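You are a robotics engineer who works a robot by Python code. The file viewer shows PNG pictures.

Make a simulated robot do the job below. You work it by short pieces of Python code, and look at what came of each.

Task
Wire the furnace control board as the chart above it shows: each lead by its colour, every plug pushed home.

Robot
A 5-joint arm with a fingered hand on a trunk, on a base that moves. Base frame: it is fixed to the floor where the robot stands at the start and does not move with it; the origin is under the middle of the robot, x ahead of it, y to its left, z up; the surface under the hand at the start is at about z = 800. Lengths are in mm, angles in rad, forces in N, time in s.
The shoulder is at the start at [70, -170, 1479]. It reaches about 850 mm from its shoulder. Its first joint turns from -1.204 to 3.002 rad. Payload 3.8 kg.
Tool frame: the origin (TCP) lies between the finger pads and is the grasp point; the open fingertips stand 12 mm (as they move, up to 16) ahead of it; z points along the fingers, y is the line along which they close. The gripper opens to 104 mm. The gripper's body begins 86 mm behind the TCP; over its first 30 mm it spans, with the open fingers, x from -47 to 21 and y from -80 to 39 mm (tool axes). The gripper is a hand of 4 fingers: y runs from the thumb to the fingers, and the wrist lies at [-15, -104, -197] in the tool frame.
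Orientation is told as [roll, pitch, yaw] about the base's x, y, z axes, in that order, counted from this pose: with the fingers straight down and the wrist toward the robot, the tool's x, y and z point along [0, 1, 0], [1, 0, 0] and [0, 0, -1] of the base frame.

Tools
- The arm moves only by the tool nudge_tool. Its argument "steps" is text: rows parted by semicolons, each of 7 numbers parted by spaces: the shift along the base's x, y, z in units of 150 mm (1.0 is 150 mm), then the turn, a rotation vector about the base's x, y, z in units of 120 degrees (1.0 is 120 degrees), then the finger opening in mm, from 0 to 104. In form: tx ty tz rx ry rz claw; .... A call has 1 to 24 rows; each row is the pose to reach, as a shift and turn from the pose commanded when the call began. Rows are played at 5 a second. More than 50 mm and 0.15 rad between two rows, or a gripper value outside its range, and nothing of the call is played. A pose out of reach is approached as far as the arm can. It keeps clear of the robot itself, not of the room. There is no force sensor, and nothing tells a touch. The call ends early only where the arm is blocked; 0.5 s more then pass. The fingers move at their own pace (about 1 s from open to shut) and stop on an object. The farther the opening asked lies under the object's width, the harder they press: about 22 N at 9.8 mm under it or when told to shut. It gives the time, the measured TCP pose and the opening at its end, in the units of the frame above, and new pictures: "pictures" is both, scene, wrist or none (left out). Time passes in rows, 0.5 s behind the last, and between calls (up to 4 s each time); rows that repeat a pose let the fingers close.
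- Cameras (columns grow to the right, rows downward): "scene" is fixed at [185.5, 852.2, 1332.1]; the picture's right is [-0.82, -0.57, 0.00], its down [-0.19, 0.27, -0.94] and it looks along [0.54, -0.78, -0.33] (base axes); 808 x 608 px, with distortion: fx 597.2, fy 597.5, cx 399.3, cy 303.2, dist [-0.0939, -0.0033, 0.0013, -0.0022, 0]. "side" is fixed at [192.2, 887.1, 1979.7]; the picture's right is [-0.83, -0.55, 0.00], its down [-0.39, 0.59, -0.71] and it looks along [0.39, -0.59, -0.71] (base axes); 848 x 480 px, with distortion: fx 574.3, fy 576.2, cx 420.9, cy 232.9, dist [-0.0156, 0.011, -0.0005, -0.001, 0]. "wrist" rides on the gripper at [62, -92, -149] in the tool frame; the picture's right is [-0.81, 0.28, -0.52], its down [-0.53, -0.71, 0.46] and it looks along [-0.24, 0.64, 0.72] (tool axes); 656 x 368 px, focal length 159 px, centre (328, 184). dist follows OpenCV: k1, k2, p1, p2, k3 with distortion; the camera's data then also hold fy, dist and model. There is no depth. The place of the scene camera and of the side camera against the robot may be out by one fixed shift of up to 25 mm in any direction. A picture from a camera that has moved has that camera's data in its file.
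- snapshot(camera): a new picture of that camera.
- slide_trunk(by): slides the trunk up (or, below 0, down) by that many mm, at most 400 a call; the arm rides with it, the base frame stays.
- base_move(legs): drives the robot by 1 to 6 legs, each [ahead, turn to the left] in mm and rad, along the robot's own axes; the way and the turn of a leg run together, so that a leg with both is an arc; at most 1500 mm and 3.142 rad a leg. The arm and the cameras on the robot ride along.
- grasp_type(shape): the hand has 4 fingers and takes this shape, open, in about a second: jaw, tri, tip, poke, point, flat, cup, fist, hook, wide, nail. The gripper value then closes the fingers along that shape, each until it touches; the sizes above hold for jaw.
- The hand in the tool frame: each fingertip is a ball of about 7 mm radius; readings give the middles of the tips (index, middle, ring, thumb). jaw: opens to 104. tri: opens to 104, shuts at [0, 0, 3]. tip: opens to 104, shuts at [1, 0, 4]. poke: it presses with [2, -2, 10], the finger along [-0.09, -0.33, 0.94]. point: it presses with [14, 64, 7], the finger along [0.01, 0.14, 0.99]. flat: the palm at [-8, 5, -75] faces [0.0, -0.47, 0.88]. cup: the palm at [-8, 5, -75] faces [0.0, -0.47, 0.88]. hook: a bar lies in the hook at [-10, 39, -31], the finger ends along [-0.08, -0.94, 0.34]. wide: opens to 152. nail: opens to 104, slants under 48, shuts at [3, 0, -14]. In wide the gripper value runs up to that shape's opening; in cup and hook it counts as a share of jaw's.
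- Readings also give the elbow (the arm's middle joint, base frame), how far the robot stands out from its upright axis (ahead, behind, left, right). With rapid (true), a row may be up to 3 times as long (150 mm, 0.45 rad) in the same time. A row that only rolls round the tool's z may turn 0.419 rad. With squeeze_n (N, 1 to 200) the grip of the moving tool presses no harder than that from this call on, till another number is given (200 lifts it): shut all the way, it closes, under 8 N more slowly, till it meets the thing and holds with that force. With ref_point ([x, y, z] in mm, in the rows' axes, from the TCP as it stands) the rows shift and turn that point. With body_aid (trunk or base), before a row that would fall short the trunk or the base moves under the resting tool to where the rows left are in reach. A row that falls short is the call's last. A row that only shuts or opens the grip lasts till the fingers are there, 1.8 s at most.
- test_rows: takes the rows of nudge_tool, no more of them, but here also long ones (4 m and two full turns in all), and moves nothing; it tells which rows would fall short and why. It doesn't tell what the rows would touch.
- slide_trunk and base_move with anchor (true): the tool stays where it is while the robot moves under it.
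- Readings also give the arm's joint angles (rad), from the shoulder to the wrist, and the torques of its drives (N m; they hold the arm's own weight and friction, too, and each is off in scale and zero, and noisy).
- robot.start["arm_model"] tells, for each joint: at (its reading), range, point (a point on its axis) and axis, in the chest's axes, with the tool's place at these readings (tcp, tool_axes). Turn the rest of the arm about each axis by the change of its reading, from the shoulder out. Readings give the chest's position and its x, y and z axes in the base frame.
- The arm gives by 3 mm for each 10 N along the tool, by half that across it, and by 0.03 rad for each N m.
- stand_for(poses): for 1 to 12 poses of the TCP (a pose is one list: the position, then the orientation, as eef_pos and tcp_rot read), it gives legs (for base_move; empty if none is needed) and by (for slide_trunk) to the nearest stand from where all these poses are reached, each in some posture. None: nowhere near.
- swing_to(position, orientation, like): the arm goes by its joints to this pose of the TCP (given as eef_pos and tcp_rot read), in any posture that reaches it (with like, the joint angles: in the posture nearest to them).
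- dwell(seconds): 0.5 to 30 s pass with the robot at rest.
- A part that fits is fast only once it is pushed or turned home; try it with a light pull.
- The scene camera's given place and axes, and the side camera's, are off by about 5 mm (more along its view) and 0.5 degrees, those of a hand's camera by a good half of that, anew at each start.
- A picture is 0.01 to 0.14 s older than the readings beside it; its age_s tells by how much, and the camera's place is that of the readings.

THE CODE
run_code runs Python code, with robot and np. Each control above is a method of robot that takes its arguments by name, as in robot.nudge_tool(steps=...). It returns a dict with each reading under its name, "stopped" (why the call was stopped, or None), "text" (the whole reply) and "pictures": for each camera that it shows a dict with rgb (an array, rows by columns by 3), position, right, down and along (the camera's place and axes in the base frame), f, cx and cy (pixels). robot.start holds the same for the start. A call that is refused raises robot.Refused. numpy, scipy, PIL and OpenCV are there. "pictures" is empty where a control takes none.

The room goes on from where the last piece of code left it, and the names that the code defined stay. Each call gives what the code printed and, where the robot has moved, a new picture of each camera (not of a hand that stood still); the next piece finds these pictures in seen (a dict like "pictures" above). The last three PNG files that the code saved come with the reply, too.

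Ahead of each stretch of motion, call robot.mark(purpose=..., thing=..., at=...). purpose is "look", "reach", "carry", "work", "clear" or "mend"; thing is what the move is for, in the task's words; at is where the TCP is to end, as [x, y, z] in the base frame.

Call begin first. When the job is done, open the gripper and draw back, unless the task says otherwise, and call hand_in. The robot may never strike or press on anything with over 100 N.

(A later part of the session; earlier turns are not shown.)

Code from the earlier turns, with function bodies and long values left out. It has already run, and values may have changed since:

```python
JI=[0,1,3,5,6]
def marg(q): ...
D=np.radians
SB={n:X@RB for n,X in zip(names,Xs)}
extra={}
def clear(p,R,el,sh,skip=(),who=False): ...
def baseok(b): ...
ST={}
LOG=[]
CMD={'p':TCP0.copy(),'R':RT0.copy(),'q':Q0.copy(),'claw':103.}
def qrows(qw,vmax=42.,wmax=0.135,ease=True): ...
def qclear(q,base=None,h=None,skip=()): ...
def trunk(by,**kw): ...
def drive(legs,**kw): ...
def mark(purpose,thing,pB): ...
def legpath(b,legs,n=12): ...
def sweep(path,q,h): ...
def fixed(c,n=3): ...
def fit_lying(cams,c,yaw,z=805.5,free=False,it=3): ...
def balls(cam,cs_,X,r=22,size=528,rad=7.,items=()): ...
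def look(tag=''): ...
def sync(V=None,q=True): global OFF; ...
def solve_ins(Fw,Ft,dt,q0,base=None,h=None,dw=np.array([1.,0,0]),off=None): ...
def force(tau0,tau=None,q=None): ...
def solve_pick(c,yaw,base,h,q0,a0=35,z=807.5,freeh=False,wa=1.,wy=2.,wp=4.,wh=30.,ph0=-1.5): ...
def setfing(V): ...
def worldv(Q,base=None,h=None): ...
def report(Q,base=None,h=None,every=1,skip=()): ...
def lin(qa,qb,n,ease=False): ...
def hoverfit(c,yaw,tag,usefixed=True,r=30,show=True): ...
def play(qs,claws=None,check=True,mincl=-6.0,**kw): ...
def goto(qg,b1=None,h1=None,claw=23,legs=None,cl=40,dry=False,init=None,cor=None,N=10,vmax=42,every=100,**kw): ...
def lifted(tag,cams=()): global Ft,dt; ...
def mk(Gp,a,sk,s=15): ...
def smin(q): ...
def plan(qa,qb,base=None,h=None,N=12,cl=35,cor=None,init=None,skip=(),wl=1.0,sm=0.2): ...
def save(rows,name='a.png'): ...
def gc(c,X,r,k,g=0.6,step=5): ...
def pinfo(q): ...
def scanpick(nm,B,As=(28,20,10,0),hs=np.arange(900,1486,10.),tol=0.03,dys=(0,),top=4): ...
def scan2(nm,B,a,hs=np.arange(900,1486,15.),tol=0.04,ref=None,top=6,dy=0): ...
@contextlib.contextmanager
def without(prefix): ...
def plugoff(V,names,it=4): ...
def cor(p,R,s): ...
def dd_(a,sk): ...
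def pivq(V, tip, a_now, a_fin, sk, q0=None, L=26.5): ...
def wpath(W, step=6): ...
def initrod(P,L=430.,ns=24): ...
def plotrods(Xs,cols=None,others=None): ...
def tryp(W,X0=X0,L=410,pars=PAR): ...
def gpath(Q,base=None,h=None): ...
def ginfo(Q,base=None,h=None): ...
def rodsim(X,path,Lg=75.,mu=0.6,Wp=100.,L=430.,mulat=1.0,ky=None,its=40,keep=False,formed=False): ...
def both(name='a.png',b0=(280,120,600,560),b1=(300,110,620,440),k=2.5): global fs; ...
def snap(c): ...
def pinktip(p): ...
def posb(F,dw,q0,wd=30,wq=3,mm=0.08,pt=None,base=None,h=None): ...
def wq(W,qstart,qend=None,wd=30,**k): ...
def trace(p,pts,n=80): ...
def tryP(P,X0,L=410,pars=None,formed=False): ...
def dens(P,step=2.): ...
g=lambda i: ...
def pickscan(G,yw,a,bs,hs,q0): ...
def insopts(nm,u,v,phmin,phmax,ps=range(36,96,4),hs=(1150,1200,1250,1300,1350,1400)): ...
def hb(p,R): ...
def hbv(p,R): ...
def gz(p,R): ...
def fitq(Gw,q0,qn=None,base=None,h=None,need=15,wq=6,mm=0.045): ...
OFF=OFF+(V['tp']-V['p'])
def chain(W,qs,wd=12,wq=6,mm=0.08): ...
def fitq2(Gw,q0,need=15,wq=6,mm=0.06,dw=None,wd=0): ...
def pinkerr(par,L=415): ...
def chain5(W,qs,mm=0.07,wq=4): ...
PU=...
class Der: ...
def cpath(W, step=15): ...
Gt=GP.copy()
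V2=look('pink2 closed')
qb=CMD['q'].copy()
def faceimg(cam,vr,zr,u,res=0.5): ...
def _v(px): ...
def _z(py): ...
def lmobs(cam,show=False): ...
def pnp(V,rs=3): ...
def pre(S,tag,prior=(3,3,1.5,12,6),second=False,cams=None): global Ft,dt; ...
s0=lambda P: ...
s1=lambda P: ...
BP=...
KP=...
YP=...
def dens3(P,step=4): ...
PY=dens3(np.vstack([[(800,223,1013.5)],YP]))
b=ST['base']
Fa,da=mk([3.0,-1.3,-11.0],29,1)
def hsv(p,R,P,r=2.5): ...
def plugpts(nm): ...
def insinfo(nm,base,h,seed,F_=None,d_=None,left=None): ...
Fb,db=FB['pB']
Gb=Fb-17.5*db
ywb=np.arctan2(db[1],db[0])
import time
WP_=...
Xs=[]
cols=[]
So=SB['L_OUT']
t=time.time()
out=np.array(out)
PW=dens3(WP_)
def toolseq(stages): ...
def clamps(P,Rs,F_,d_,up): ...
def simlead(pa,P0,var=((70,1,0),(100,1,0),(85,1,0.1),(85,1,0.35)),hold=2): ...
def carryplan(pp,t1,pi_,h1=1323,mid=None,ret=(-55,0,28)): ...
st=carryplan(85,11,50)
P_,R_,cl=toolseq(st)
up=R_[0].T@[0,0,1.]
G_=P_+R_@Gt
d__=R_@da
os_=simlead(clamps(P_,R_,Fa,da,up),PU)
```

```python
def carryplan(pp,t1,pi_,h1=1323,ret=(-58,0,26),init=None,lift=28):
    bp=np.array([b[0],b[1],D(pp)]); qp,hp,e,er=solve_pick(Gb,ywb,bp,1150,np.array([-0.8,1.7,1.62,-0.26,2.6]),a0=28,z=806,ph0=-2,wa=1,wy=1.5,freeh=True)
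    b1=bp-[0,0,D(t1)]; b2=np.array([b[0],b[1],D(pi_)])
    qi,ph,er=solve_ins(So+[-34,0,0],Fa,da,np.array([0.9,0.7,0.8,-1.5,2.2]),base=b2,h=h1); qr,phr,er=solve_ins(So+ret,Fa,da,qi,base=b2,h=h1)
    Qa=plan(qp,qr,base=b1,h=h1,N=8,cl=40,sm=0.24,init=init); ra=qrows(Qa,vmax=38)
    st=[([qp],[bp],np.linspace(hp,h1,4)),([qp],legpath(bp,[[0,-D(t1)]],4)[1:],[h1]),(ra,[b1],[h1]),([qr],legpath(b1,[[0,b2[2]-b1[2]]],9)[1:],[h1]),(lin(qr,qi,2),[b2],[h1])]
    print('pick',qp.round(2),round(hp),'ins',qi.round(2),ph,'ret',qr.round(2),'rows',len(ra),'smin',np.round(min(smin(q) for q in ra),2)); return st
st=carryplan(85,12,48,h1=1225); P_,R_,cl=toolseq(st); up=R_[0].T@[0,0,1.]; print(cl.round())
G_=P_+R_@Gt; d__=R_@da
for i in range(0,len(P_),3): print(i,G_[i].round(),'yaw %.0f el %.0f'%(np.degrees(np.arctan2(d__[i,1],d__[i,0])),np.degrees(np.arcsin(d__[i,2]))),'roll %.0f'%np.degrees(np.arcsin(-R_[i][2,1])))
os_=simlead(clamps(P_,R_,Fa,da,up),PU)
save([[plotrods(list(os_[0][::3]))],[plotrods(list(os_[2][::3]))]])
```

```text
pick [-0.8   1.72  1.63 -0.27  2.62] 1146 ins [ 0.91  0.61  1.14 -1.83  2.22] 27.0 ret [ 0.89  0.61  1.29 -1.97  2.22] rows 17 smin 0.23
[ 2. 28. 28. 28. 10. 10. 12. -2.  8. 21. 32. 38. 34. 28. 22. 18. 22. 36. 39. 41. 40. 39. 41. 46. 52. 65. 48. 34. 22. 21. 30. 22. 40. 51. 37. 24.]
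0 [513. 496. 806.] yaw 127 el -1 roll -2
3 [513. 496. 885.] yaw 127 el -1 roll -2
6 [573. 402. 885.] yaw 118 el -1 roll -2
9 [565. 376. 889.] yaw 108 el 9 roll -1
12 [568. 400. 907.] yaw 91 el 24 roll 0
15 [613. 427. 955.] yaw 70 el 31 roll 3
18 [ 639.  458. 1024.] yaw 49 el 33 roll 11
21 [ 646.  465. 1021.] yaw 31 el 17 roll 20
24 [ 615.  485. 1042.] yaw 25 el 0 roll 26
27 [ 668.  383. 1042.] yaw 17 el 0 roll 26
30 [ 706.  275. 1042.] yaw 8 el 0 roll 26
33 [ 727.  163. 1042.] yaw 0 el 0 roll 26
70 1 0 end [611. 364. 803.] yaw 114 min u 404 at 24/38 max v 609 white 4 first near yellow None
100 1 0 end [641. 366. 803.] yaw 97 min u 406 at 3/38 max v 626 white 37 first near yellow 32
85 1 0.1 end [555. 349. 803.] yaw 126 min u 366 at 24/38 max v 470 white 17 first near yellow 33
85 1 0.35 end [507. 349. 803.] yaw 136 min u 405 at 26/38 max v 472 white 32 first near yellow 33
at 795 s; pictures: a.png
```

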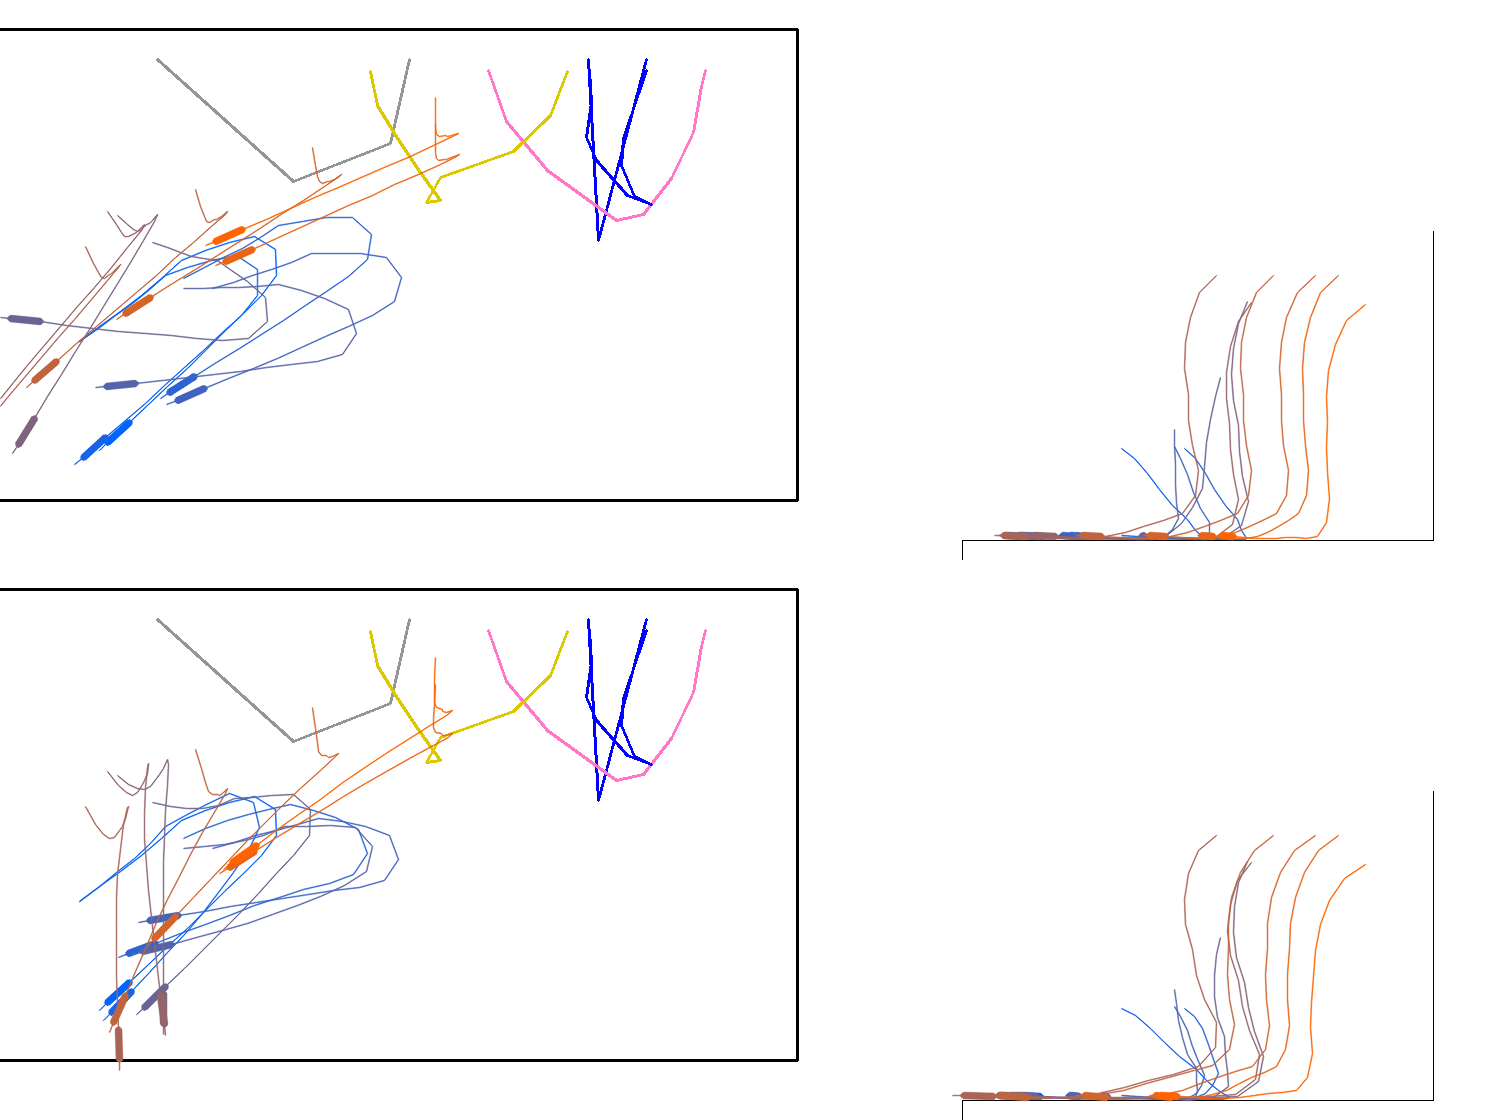

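```python
st=carryplan(85,11,49,h1=1245,ret=(-44,0,26)); P_,R_,cl=toolseq(st); up=R_[0].T@[0,0,1.]; print(cl.round())
for Qs,Bs_,Hs in st:
    n=max(len(Qs),len(Bs_),len(Hs)); r_=[qclear(Qs[min(i,len(Qs)-1)],Bs_[min(i,len(Bs_)-1)],Hs[min(i,len(Hs)-1)])[0] for i in range(n)]; print(min(r_))
print('white',hsv(P_,R_,PW)[0].round()); print('yellow',hsv(P_,R_,PY)[0].round()[-14:]); print({k:np.round(extra[k]).tolist() for k in extra if k.startswith('loopL')})
G_=P_+R_@Gt; d__=R_@da
for i in range(0,len(P_),3): print(i,G_[i].round(),'yaw %.0f el %.0f'%(np.degrees(np.arctan2(d__[i,1],d__[i,0])),np.degrees(np.arcsin(d__[i,2]))),'roll %.0f'%np.degrees(np.arcsin(-R_[i][2,1])))
os_=simlead(clamps(P_,R_,Fa,da,up),PU)
```

```text
pick [-0.8   1.72  1.63 -0.27  2.62] 1146 ins [ 0.87  0.62  1.13 -1.8   2.24] 25.5 ret [ 0.88  0.63  1.21 -1.89  2.23] rows 18 smin 0.22
[ 2. 28. 28. 28. 11. 13.  8. 10. 15. 11. 26. 39. 39. 37. 39. 40. 40. 40. 40. 40. 41. 40. 39. 36. 34. 39. 55. 39. 24. 17. 18. 25. 16. 37. 46. 34. 24.]
(1.5, 5, 'table')
(8.1, 2, 'loopL')
(10.8, 0, 'loopL')
(16.5, 0, 'yellow#1')
(23.5, 5, 'yellow#0')
white [147. 152. 153. 154. 122.  94.  70.  52.  57.  62.  65.  69.  70.  71.  71.  71.  70.  69.  69.  68.  69.  72.  79.  89. 105. 114.  88.  70.  69.  85.  92.
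 112. 139. 164. 172. 159. 146.]
yellow [214. 227. 235. 199. 161. 125.  90.  59.  32.  23.  44.  52.  40.  30.]
{'loopL': [615, 803, 440, 560, 860, 960], 'loopL2': [680, 803, 485, 560, 960, 1020], 'loopL3': [690, 803, 402, 455, 850, 875]}
0 [513. 496. 806.] yaw 127 el -1 roll -2
3 [513. 496. 905.] yaw 127 el -1 roll -2
6 [569. 410. 905.] yaw 118 el -1 roll -2
9 [601. 409. 952.] yaw 113 el 5 roll -7
12 [ 625.  441. 1018.] yaw 104 el 24 roll -12
15 [ 655.  463. 1053.] yaw 84 el 38 roll -6
18 [ 681.  473. 1065.] yaw 55 el 38 roll 6
21 [ 683.  473. 1063.] yaw 34 el 24 roll 18
24 [ 640.  486. 1046.] yaw 25 el 3 roll 25
27 [ 665.  423. 1042.] yaw 19 el -0 roll 25
30 [ 709.  314. 1042.] yaw 11 el -0 roll 25
33 [ 736.  201. 1042.] yaw 3 el -0 roll 25
36 [ 751.  163. 1016.] yaw 0 el 0 roll 26
70 1 0 end [616. 367. 803.] yaw 112 min u 400 at 3/39 max v 617 white 5 first near yellow 33
100 1 0 end [647. 367. 803.] yaw 95 min u 396 at 3/39 max v 634 white 19 first near yellow 33
85 1 0.1 end [586. 363. 803.] yaw 117 min u 401 at 25/39 max v 555 white 5 first near yellow None
85 1 0.35 end [519. 356. 803.] yaw 133 min u 417 at 26/39 max v 472 white 18 first near yellow None
at 795 s; pictures: none, as the robot has not moved
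```

```python
bp=np.array([b[0],b[1],D(85)])
qp,hp,e,er=solve_pick(Gb,ywb,bp,1150,np.array([-0.8,1.7,1.62,-0.26,2.6]),a0=28,z=806,ph0=-2,wa=1,wy=1.5,freeh=True)
qh,_,e,er=solve_pick(Gb,ywb,bp,hp,qp,a0=28,z=838,ph0=-2,wa=1,wy=0.5); print(qp.round(2),hp,qh.round(2),e,er,'smin %.2f'%smin(qh))
rows=goto(qh,legs=[[0,bp[2]-ST['base'][2]]],dry=True,cl=45,every=3,sm=0.25) if False else None
Q=plan(CMD['q'],qh,N=10,cl=45,sm=0.25); rows=qrows(Q,vmax=42); report(rows,every=2)
path=legpath(ST['base'],[[0,bp[2]-ST['base'][2]]]); c,tp_=sweep(path,qh,ST['h']); print(c.round(),tp_[[0,-1]].round())
print([qclear(qh,bp,h_)[0] for h_ in (1320,1280,1240,1200,1170,1146)])
```

```text
[-0.8   1.72  1.63 -0.27  2.62] 1145.6333185170008 [-0.73  1.65  1.86 -0.8   2.98] [ 42.1 -28.8  -3.3] 0.02 smin 0.11
0 [-0.03  1.18  1.5  -1.82  2.25] tcp [ 731.  -68. 1065.] yaw 9 el 1 elbow [ 396. -126. 1193.] cl 57 self 286
2 [-0.05  1.16  1.58 -1.65  2.33] tcp [ 744.   -9. 1057.] yaw 20 el 7 elbow [ 392. -127. 1186.] cl 44 self 283
4 [-0.07  1.14  1.65 -1.46  2.4 ] tcp [ 747.   53. 1052.] yaw 31 el 13 elbow [ 388. -128. 1180.] cl 45 self 281
6 [-0.11  1.11  1.71 -1.26  2.48] tcp [ 735.  113. 1041.] yaw 40 el 20 elbow [ 381. -131. 1171.] cl 44 self 277
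8 [-0.16  1.09  1.75 -1.03  2.57] tcp [ 710.  166. 1028.] yaw 48 el 26 elbow [ 373. -136. 1163.] cl 62 self 274
10 [-0.24  1.1   1.79 -0.79  2.66] tcp [ 674.  210. 1023.] yaw 57 el 32 elbow [ 367. -147. 1167.] cl 41 self 276
12 [-0.38  1.2   1.84 -0.55  2.77] tcp [ 626.  234. 1019.] yaw 67 el 34 elbow [ 373. -164. 1200.] cl 52 self 284
14 [-0.6   1.47  1.88 -0.56  2.91] tcp [ 611.  210. 1002.] yaw 74 el 22 elbow [ 403. -157. 1277.] cl 52 self 297
16 [-0.72  1.63  1.87 -0.75  2.98] tcp [ 644.  173. 1000.] yaw 71 el 13 elbow [ 422. -132. 1320.] cl 57 self 302
rows 18 min clear 41.0 self 274 marg 0.02
[64. 47. 45. 49. 43. 41. 48. 61. 73. 61. 59. 64. 76.] [[ 654.  165. 1003.]
 [ 514.  505. 1003.]]
[(73.7, 14, 'loopL'), (54.7, 10, 'loopL'), (49.5, 2, 'loopL'), (49.5, 2, 'loopL'), (49.5, 2, 'loopL'), (25.8, 15, 'table')]
at 795 s; pictures: none, as the robot has not moved
```

```python
Q=plan(CMD['q'],qp,N=10,cl=42,sm=0.25); rows=qrows(Q,vmax=42); report(rows,every=2); print('smin',np.round([smin(q) for q in rows],2))
c,tp_=sweep(path,qp,ST['h']); print(c.round(),tp_[[0,-1]].round(),[qclear(qp,x,ST['h'])[0] for x in path[[0,3,6]]])
print([qclear(qp,bp,h_)[0] for h_ in (1320,1280,1240,1200,1176)])
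```

```text
0 [-0.02  1.17  1.5  -1.82  2.24] tcp [ 731.  -66. 1064.] yaw 9 el 0 elbow [ 396. -124. 1191.] cl 58 self 285
2 [-0.01  1.13  1.57 -1.66  2.28] tcp [ 743.   -1. 1054.] yaw 20 el 6 elbow [ 392. -120. 1179.] cl 43 self 280
4 [-0.01  1.1   1.64 -1.47  2.33] tcp [ 746.   64. 1047.] yaw 31 el 12 elbow [ 387. -118. 1168.] cl 43 self 275
6 [-0.05  1.07  1.67 -1.23  2.38] tcp [ 740.  122. 1037.] yaw 42 el 18 elbow [ 380. -121. 1159.] cl 44 self 272
8 [-0.15  1.07  1.67 -0.94  2.43] tcp [ 721.  163. 1015.] yaw 54 el 23 elbow [ 372. -134. 1159.] cl 49 self 273
10 [-0.3   1.15  1.66 -0.64  2.49] tcp [693. 178. 996.] yaw 68 el 23 elbow [ 371. -155. 1183.] cl 46 self 283
12 [-0.49  1.34  1.66 -0.43  2.54] tcp [671. 170. 986.] yaw 81 el 17 elbow [ 389. -165. 1241.] cl 43 self 303
14 [-0.68  1.56  1.64 -0.32  2.59] tcp [660. 161. 979.] yaw 91 el 6 elbow [ 414. -145. 1302.] cl 40 self 312
16 [-0.8   1.72  1.63 -0.27  2.62] tcp [650. 162. 969.] yaw 98 el -2 elbow [ 431. -113. 1336.] cl 28 self 308
rows 17 min clear 27.7 self 272 marg 0.18
smin [0.44 0.42 0.39 0.36 0.34 0.31 0.29 0.28 0.26 0.25 0.24 0.24 0.24 0.25 0.26 0.28 0.29]
[28. 18. 19. 26. 24. 20. 25. 37. 37. 29. 30. 39. 53.] [[650. 162. 969.]
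 [511. 501. 969.]] [(27.7, 0, 'yellow#7'), (25.6, 14, 'yellow#6'), (25.4, 14, 'orange#8')]
[(51.5, 14, 'loopL'), (34.7, 18, 'loopL'), (28.3, 18, 'loopL'), (28.3, 18, 'loopL'), (28.3, 18, 'loopL')]
at 795 s; pictures: none, as the robot has not moved
```

```python
mark('reach','first purple plug',Gb)
play(rows,22)
drive([[0,bp[2]-ST['base'][2]]])
V=look('stand purpleB'); sync(V); print(OFF)
qp2,hp2,e,er=solve_pick(Gb-OFF,ywb,ST['base'],hp,qp,a0=28,z=806-OFF[2],ph0=-2,wa=1,wy=1.5,freeh=True); print(qp2.round(3),hp2,e,er,'now',CMD['q'].round(3))
```

```text
t 799.1 stop None | tcp [649.5 160.9 967.4] meas-cmd [-0.4 -1.8 -1.3] [0.004 0.006 0.005] open 22.7 | base [-55.3  71.6  55.2] h 1323.0 | q [-0.801  1.707  1.621 -0.25   2.608] dq [ 0.003 -0.009 -0.008  0.017 -0.008]
t 801.1 stop None | tcp [513.  500.5 966.2] meas-cmd [ 2.5 -0.4 -2. ] [-0.003 -0.001  0.006] open 22.7 | base [-55.4  70.2  85.1] h 1322.5 | q [-0.805  1.714  1.621 -0.257  2.609] dq [-0.001 -0.002 -0.008  0.01  -0.007]
view 0 holes rms 0.00 dx [0. 0. 0. 0. 0. 0.] tcp [512.9 501.  968.2] vs reading [-0.1  0.4  2. ]
[0.325 1.136 0.773]
[-0.804  1.713  1.629 -0.268  2.613] 1145.6359484109591 [28.  0. -2.] 0.0 now [-0.805  1.714  1.621 -0.257  2.609]
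at 801 s; pictures: scene, wrist, side
```

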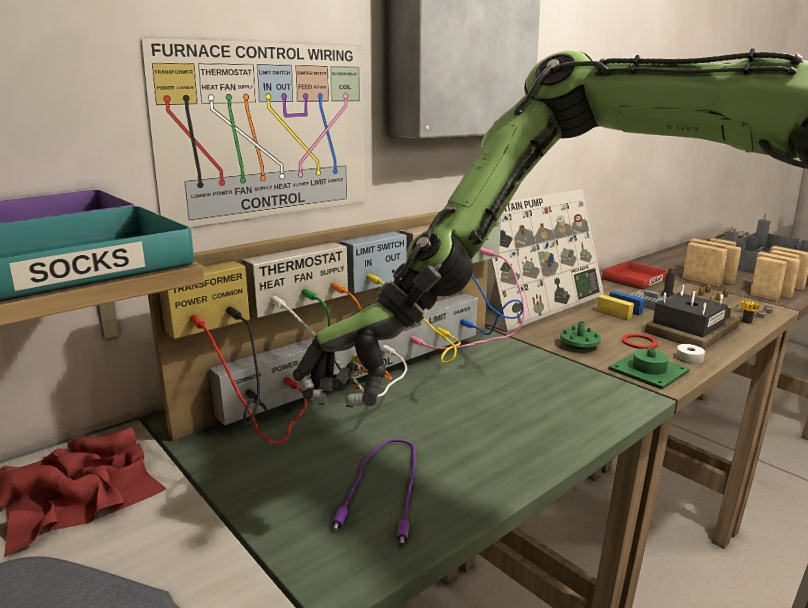

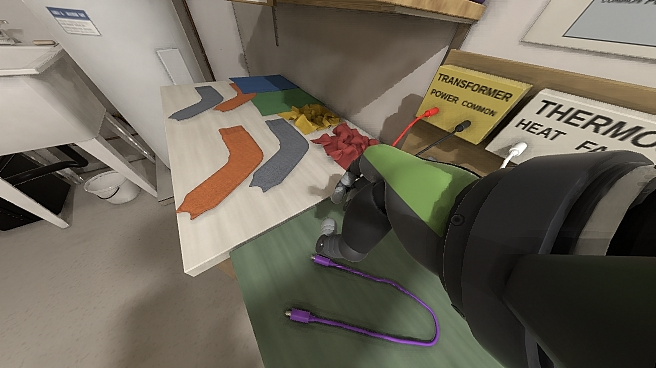

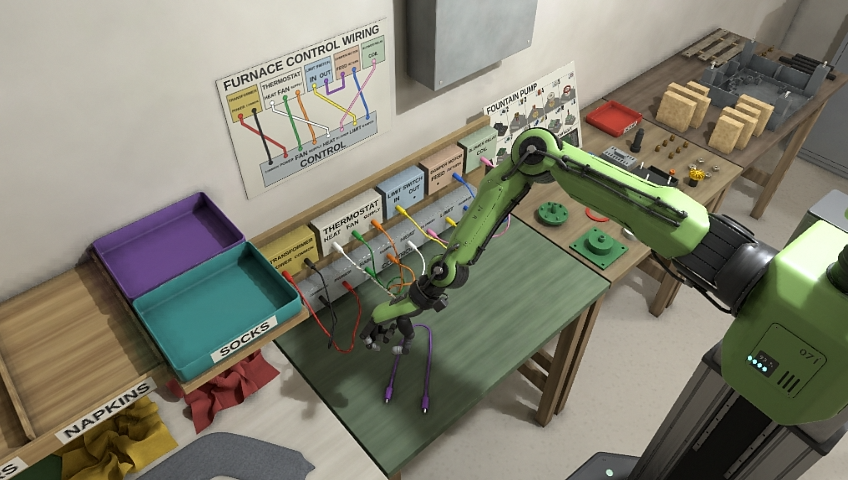

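```python
print([qclear(CMD['q'],ST['base'],h_)[0] for h_ in (1240,1170,1150)])
h0=ST['h']; trunk(hp2+25-ST['h'])
V,F,d=hoverfit(Fb[:2]-13.75*db[:2],ywb,'hover purpleB')
T=V['tp']+V['tips'][[0,3]]@V['tR'].T; print('tips',T.round(1),'mid',T.mean(0).round(1),'target',(F-17.5*d).round(1))
```

```text
[(26.9, 18, 'loopL'), (25.2, 5, 'table'), (5.2, 5, 'table')]
t 803.4 stop None | tcp [511.7 500.1 815.8] meas-cmd [-1.4 -0.9 -2.2] [-0.     0.001  0.003] open 22.7 | base [-55.4  71.8  85.1] h 1172.8 | q [-0.805  1.714  1.623 -0.257  2.608] dq [ 0.     0.     0.002  0.    -0.001]
view 0 holes rms 0.00 dx [0. 0. 0. 0. 0. 0.] tcp [511.4 500.2 816.2] vs reading [-0.3  0.1  0.4]
plug front [504.6 509.1 805.5] yaw 127.8 moved [ 1.9 -0.8  0. ]
tips [[528.  508.2 829.4]
 [498.7 483.6 829.5]] mid [513.3 495.9 829.4] target [515.3 495.3 805.5]
at 803 s; pictures: scene, wrist, side, a.png
```

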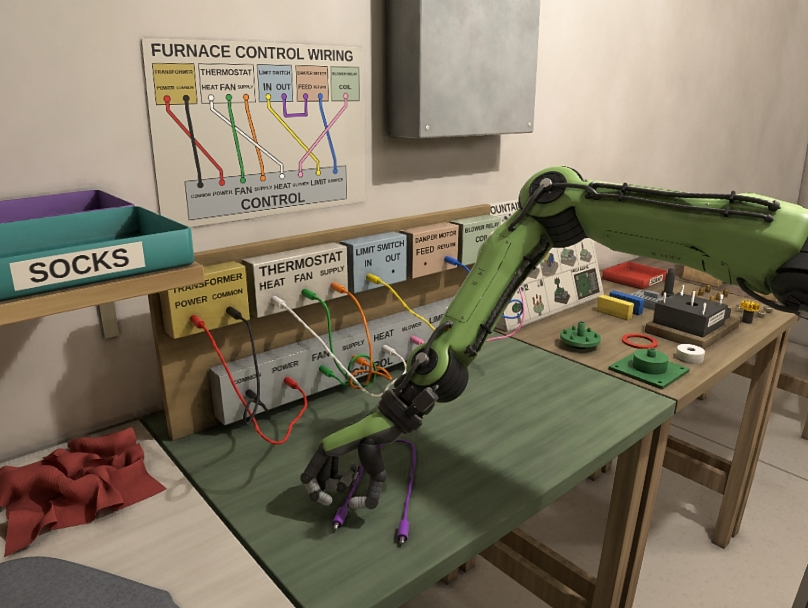

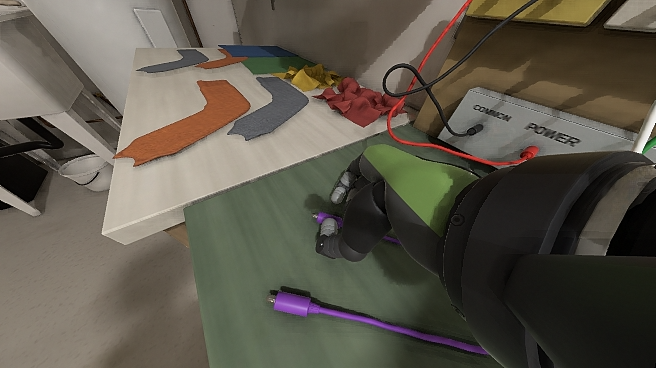

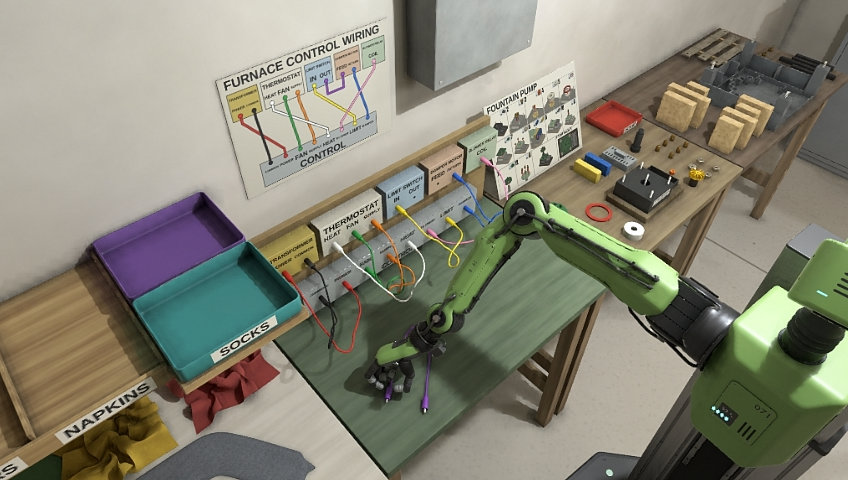

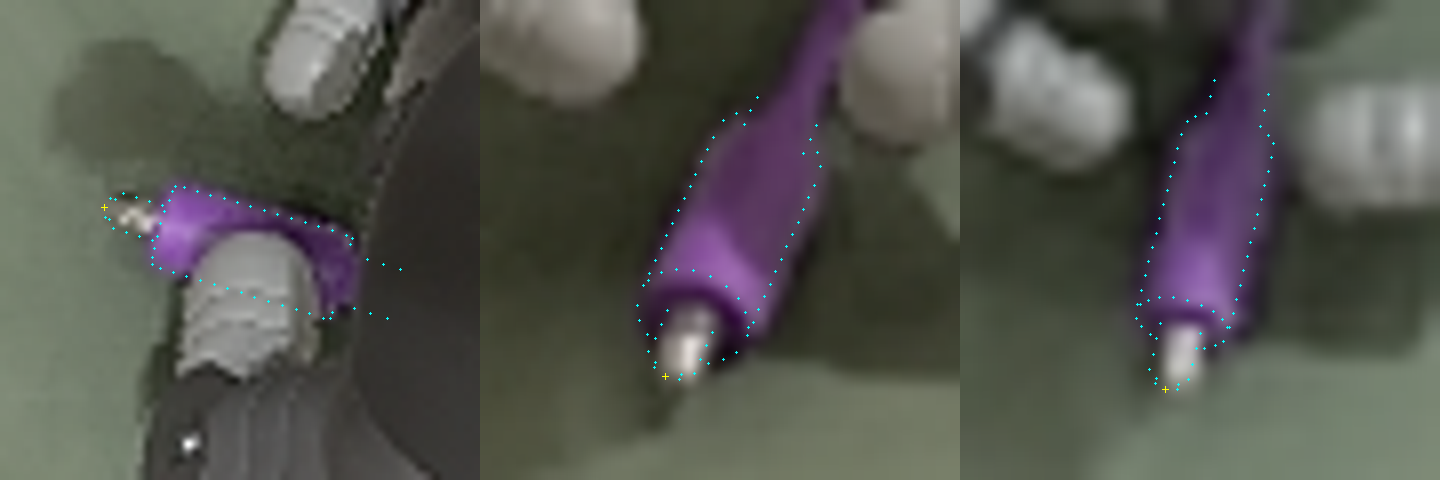

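```python
fs=[fixed('scene',5),fixed('side',5)]; br=lambda im:np.clip((im/255.)**0.7*255,0,255).astype(np.uint8)
Fw_,dw_=fit_lying([V['cam']],F-13.75*d,ywb); print('wrist only',Fw_.round(1),np.degrees(np.arctan2(dw_[1],dw_[0])).round(1),'fixed',Fb.round(1))
save([[br(balls(c,T,T.mean(0)-[0,0,10],r=r_,size=640,items=[it_])) for c,r_,it_ in ((fs[0],42,(Fb,db)),(fs[1],26,(Fb,db)))],[br(balls(V['cam'],T,T.mean(0)-[0,0,10],r=40,size=640,items=[it_])) for it_ in ((Fb,db),(Fw_,dw_))]])
```

```text
wrist only [505.2 509.4 805.5] 127.8 fixed [502.7 509.9 805.5]
at 803 s; pictures: a.png
```

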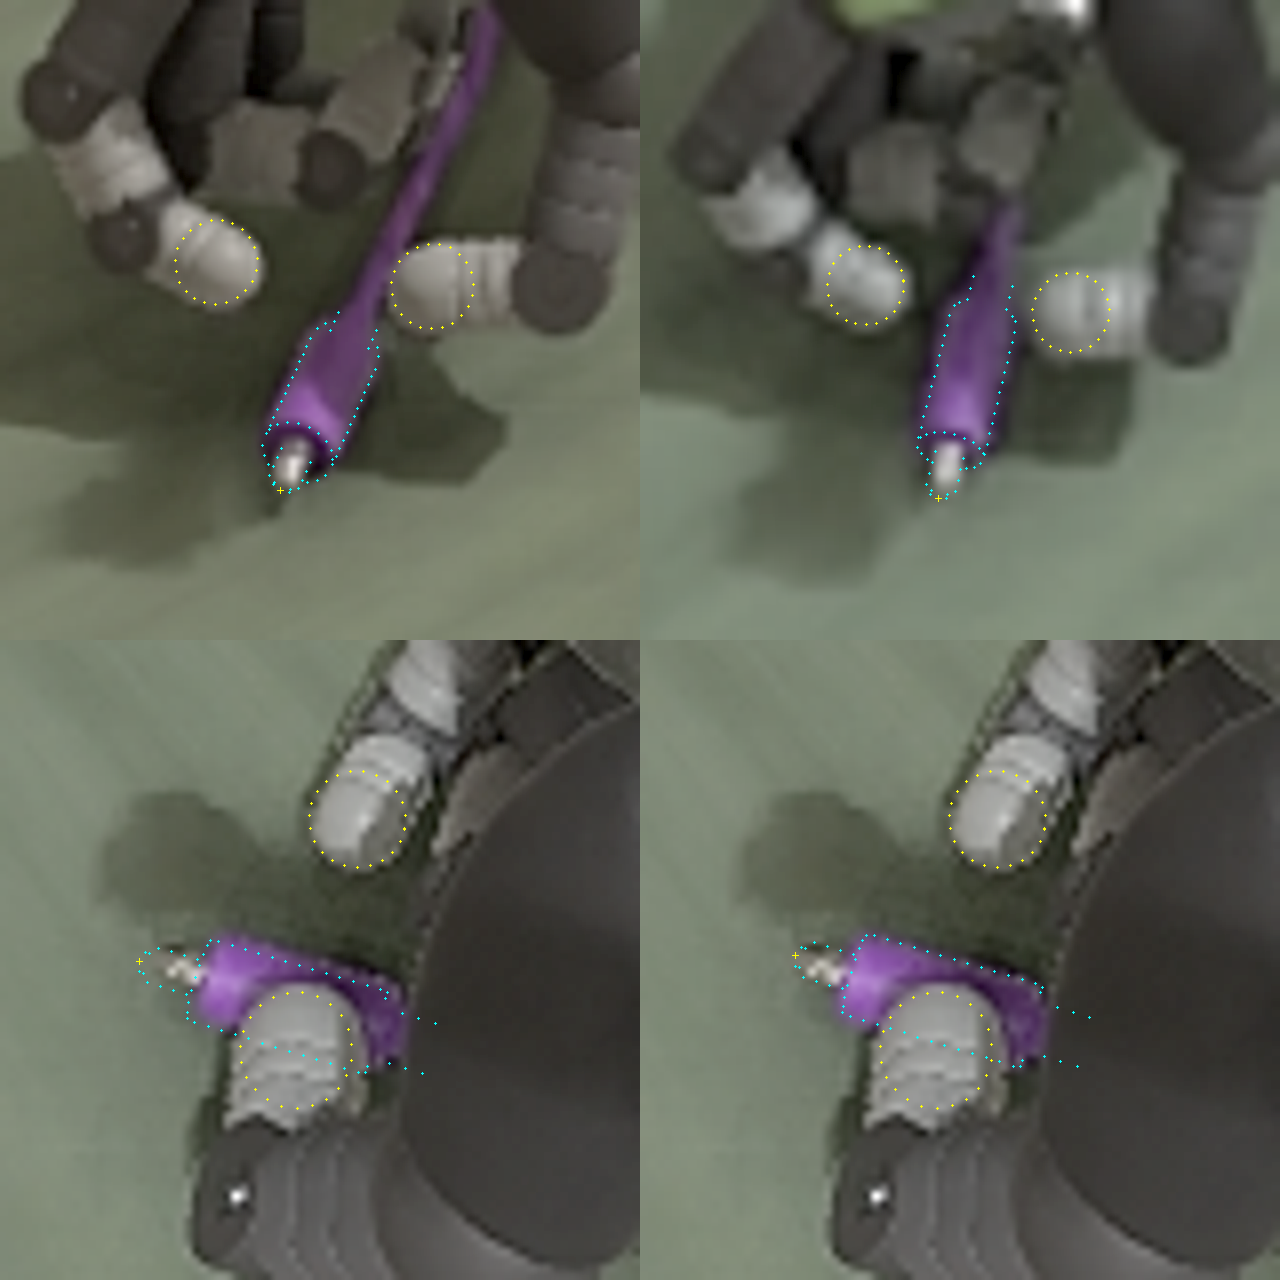

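```python
sync(V); trunk(-22.5)
zt=(ST['p']+ST['tips'][[0,3]]@ST['R'].T)[:,2]+(V['tp']-V['p'])[2]; print('tips z',zt.round(1))
assert zt.max()<809.5
sync(None); OFF=OFF+(V['tp']-V['p'])
qb=CMD['q'].copy()
play([qb]*3,0,squeeze_n=5); print('tips',ST['tips'][[0,3]].tolist())
AP=28; V2=look('purpleB closed'); setfing(V2); T=V2['tp']+V2['tips'][[0,3]]@V2['tR'].T; fs=[fixed('scene',3),fixed('side',3)]
save([[br(balls(c,T,T.mean(0),r=r_,size=480,items=[(Fb,db)])) for c,r_ in zip([V2['cam']]+fs,(30,26,16))]])
```

```text
t 804.4 stop None | tcp [512.3 500.5 794.6] meas-cmd [0.6 2.4 1.1] [-0.     0.     0.001] open 21.9 | base [-55.8  68.9  85. ] h 1148.3 | q [-0.806  1.717  1.62  -0.251  2.613] dq [-0.001  0.003 -0.003  0.006  0.005]
tips z [808.2 809.7]
Traceback (most recent call last):
  File "code500", line 3, in <module>
    assert zt.max()<809.5
           ^^^^^^^^^^^^^^
AssertionError
at 805 s; pictures: scene, wrist, side
```

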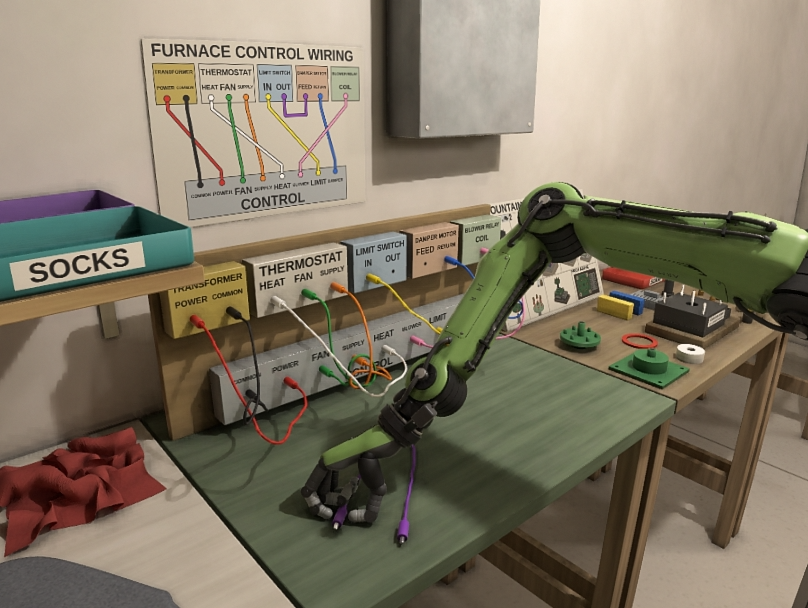

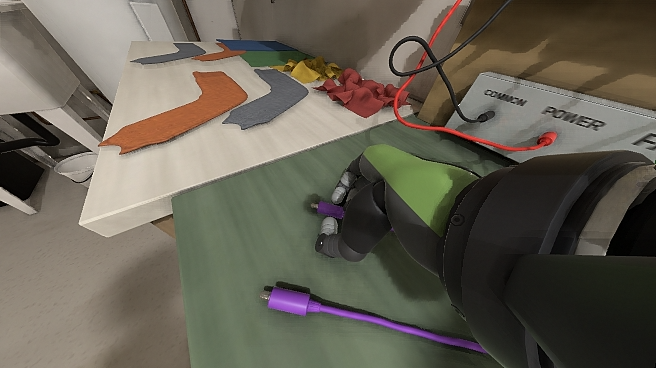

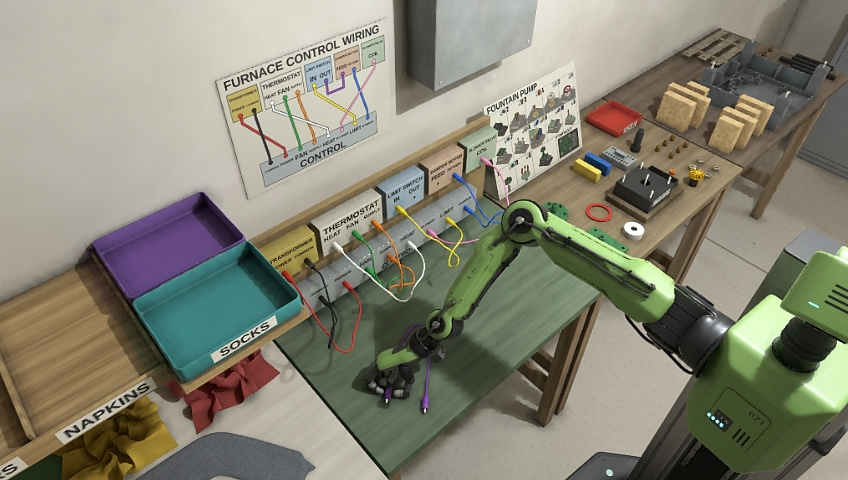

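```python
V2=look('purpleB down'); setfing(V2); T=V2['tp']+V2['tips'][[0,3]]@V2['tR'].T; fs=[fixed('scene',5),fixed('side',3)]; print(T.round(1),V2['tips'][[0,3]].tolist(),V['tips'][[0,3]].tolist())
print([np.array(L['joint torques'])[JI].tolist() for L in LOG[-3:]]); print(force(np.array(LOG[-2]['joint torques'])[JI]))
save([[br(balls(c,T,T.mean(0),r=r_,size=560,items=[(Fb,db)])) for c,r_ in zip([V2['cam']]+fs,(36,36,22))]])
```

```text
view 0 holes rms 0.00 dx [0. 0. 0. 0. 0. 0.] tcp [511.9 501.  794.1] vs reading [-0.5  0.5 -0.5]
[[528.4 509.  807.2]
 [499.7 484.8 808.8]] [[2.4, 18.4, -12.9], [2.6, -19.1, -16.0]] [[2.4, 18.4, -12.9], [1.9, -19.8, -14.7]]
[[6.07, 12.59, -0.83, -0.15, 0.0], [5.31, 12.68, -1.02, -0.15, 0.07], [4.32, 12.75, -1.03, -0.07, 0.02]]
[ 0.9  6.7 -8.1]
at 805 s; pictures: a.png
```

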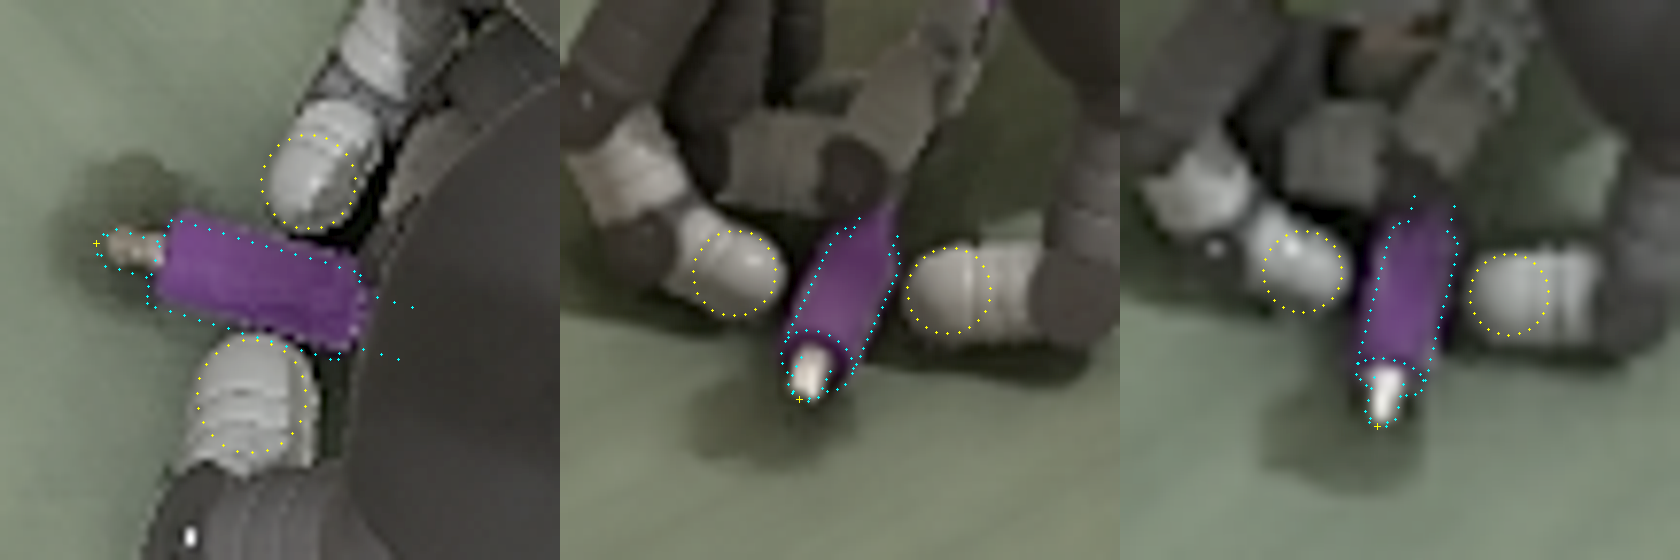

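```python
sync(V2,q=False); qb=CMD['q'].copy()
play([qb]*3,0,squeeze_n=5); print('tips',ST['tips'][[0,3]].tolist())
AP=28; V2=look('purpleB closed'); setfing(V2); T=V2['tp']+V2['tips'][[0,3]]@V2['tR'].T; fs=[fixed('scene',3),fixed('side',3)]; print(T.round(1))
save([[br(balls(c,T,T.mean(0),r=r_,size=480,items=[(Fb,db)])) for c,r_ in zip([V2['cam']]+fs,(30,26,16))]])
```

```text
t 806.2 stop None | tcp [512.  500.6 794.3] meas-cmd [0.4 2.2 0.9] [ 0.    -0.     0.001] open 7.5 | base [-55.8  69.1  85.1] h 1148.3 | q [-0.805  1.717  1.621 -0.255  2.611] dq [ 0.     0.003 -0.002  0.002  0.003]
tips [[4.0, 10.5, -13.3], [3.1, -13.1, -15.5]]
view 0 holes rms 0.00 dx [0. 0. 0. 0. 0. 0.] tcp [511.4 501.2 793.7] vs reading [-0.6  0.6 -0.6]
[[521.  505.3 807.6]
 [503.5 489.3 808.4]]
at 806 s; pictures: scene, wrist, side, a.png
```

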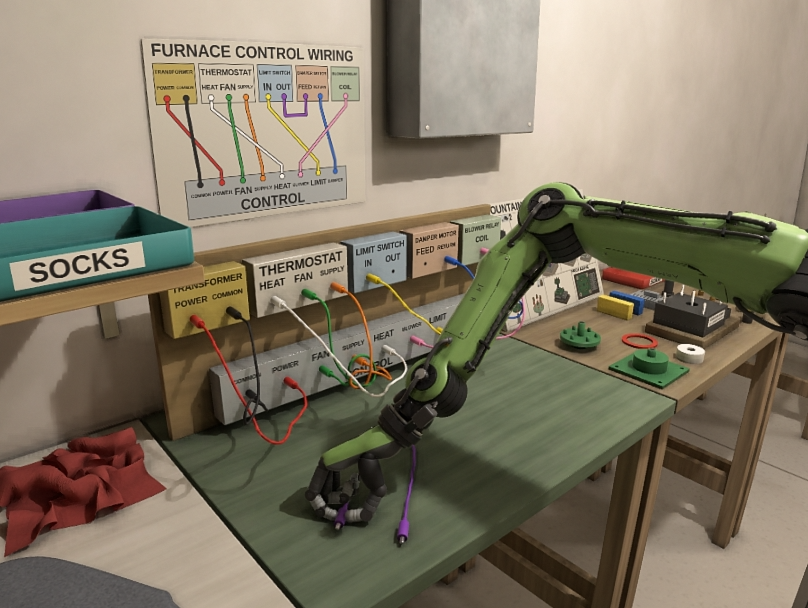

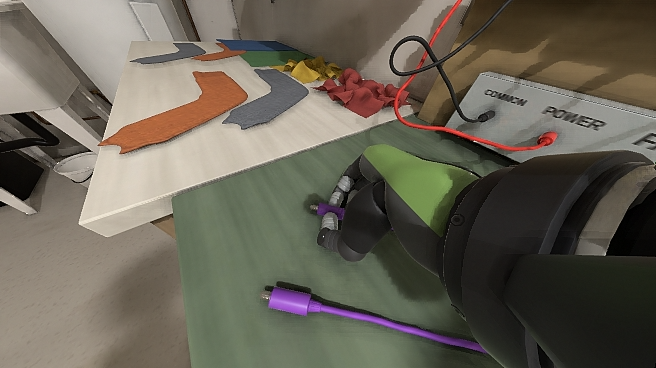

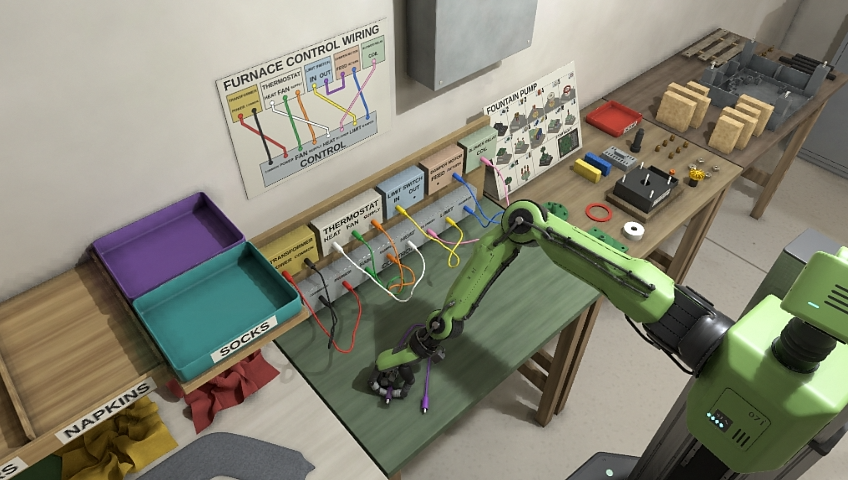

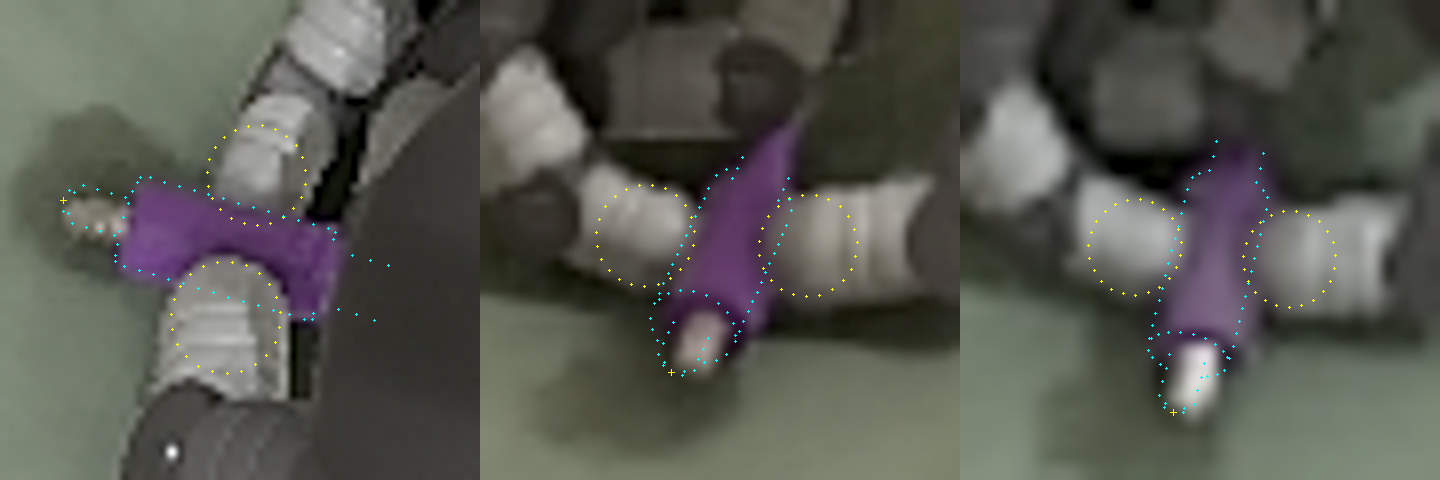

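```python
Ft,dt=mk([4.5,-1.3,-12.0],28,2,s=15); UPB=V2['tR'].T@[0,0,1.]
G0_,d0_=gpath([qb])[0]
q1_=posb(G0_+[0,0,5],d0_,qb,wd=30,wq=6); q2_=posb(G0_+[0,0,11],d0_,q1_,wd=30,wq=6); ginfo([qb,q1_,q2_])
mark('carry','first purple plug to OUT',SB['L_OUT']-[50,0,9])
play([q1_,q2_],squeeze_n=12)
trunk(1240-ST['h'])
V=lifted('purpleB lifted',cams=(0,1))
```

```text
[-0.8   1.71  1.62 -0.26  2.61] [514. 496. 808.] yaw 126 el -0 ((3.4, 5, 'table'), 308) smin 0.29
[-0.73  1.63  1.67 -0.34  2.49] [514. 497. 813.] yaw 126 el -0 ((5.3, 5, 'table'), 311) smin 0.26
[-0.68  1.57  1.73 -0.49  2.38] [514. 497. 819.] yaw 124 el -2 ((8.1, 5, 'table'), 312) smin 0.20
t 807.3 stop None | tcp [515.8 502.1 804.5] meas-cmd [2.6 0.  1.7] [-0.003  0.002  0.002] open 5.9 | base [-56.4  71.2  85.1] h 1147.6 | q [-0.684  1.585  1.726 -0.483  2.393] dq [-0.006  0.011 -0.004  0.006  0.013]
t 808.9 stop None | tcp [515.5 503.  894.1] meas-cmd [ 1.3  0.6 -1.4] [ 0.001  0.001 -0.001] open 6.0 | base [-55.5  71.6  85.1] h 1240.5 | q [-0.679  1.574  1.73  -0.489  2.384] dq [-0.001  0.    -0.     0.     0.004]
view 0 holes rms 0.00 dx [0. 0. 0. 0. 0. 0.] tcp [514.3 502.  894.1] vs reading [-1.2 -1.1  0. ]
in hand: moved [-0.5  2.5 -1.4  0.9 -4.1] sd [0.2 0.4 0.2 1.4 0.8] | s=-15 pt [  2.9  -2.6 -13. ] tilt 28.9 skew -4.1
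pinch at s=-15.0, plug axis 1.5 mm beyond the tips
at 809 s; pictures: scene, wrist, side, a.png
```

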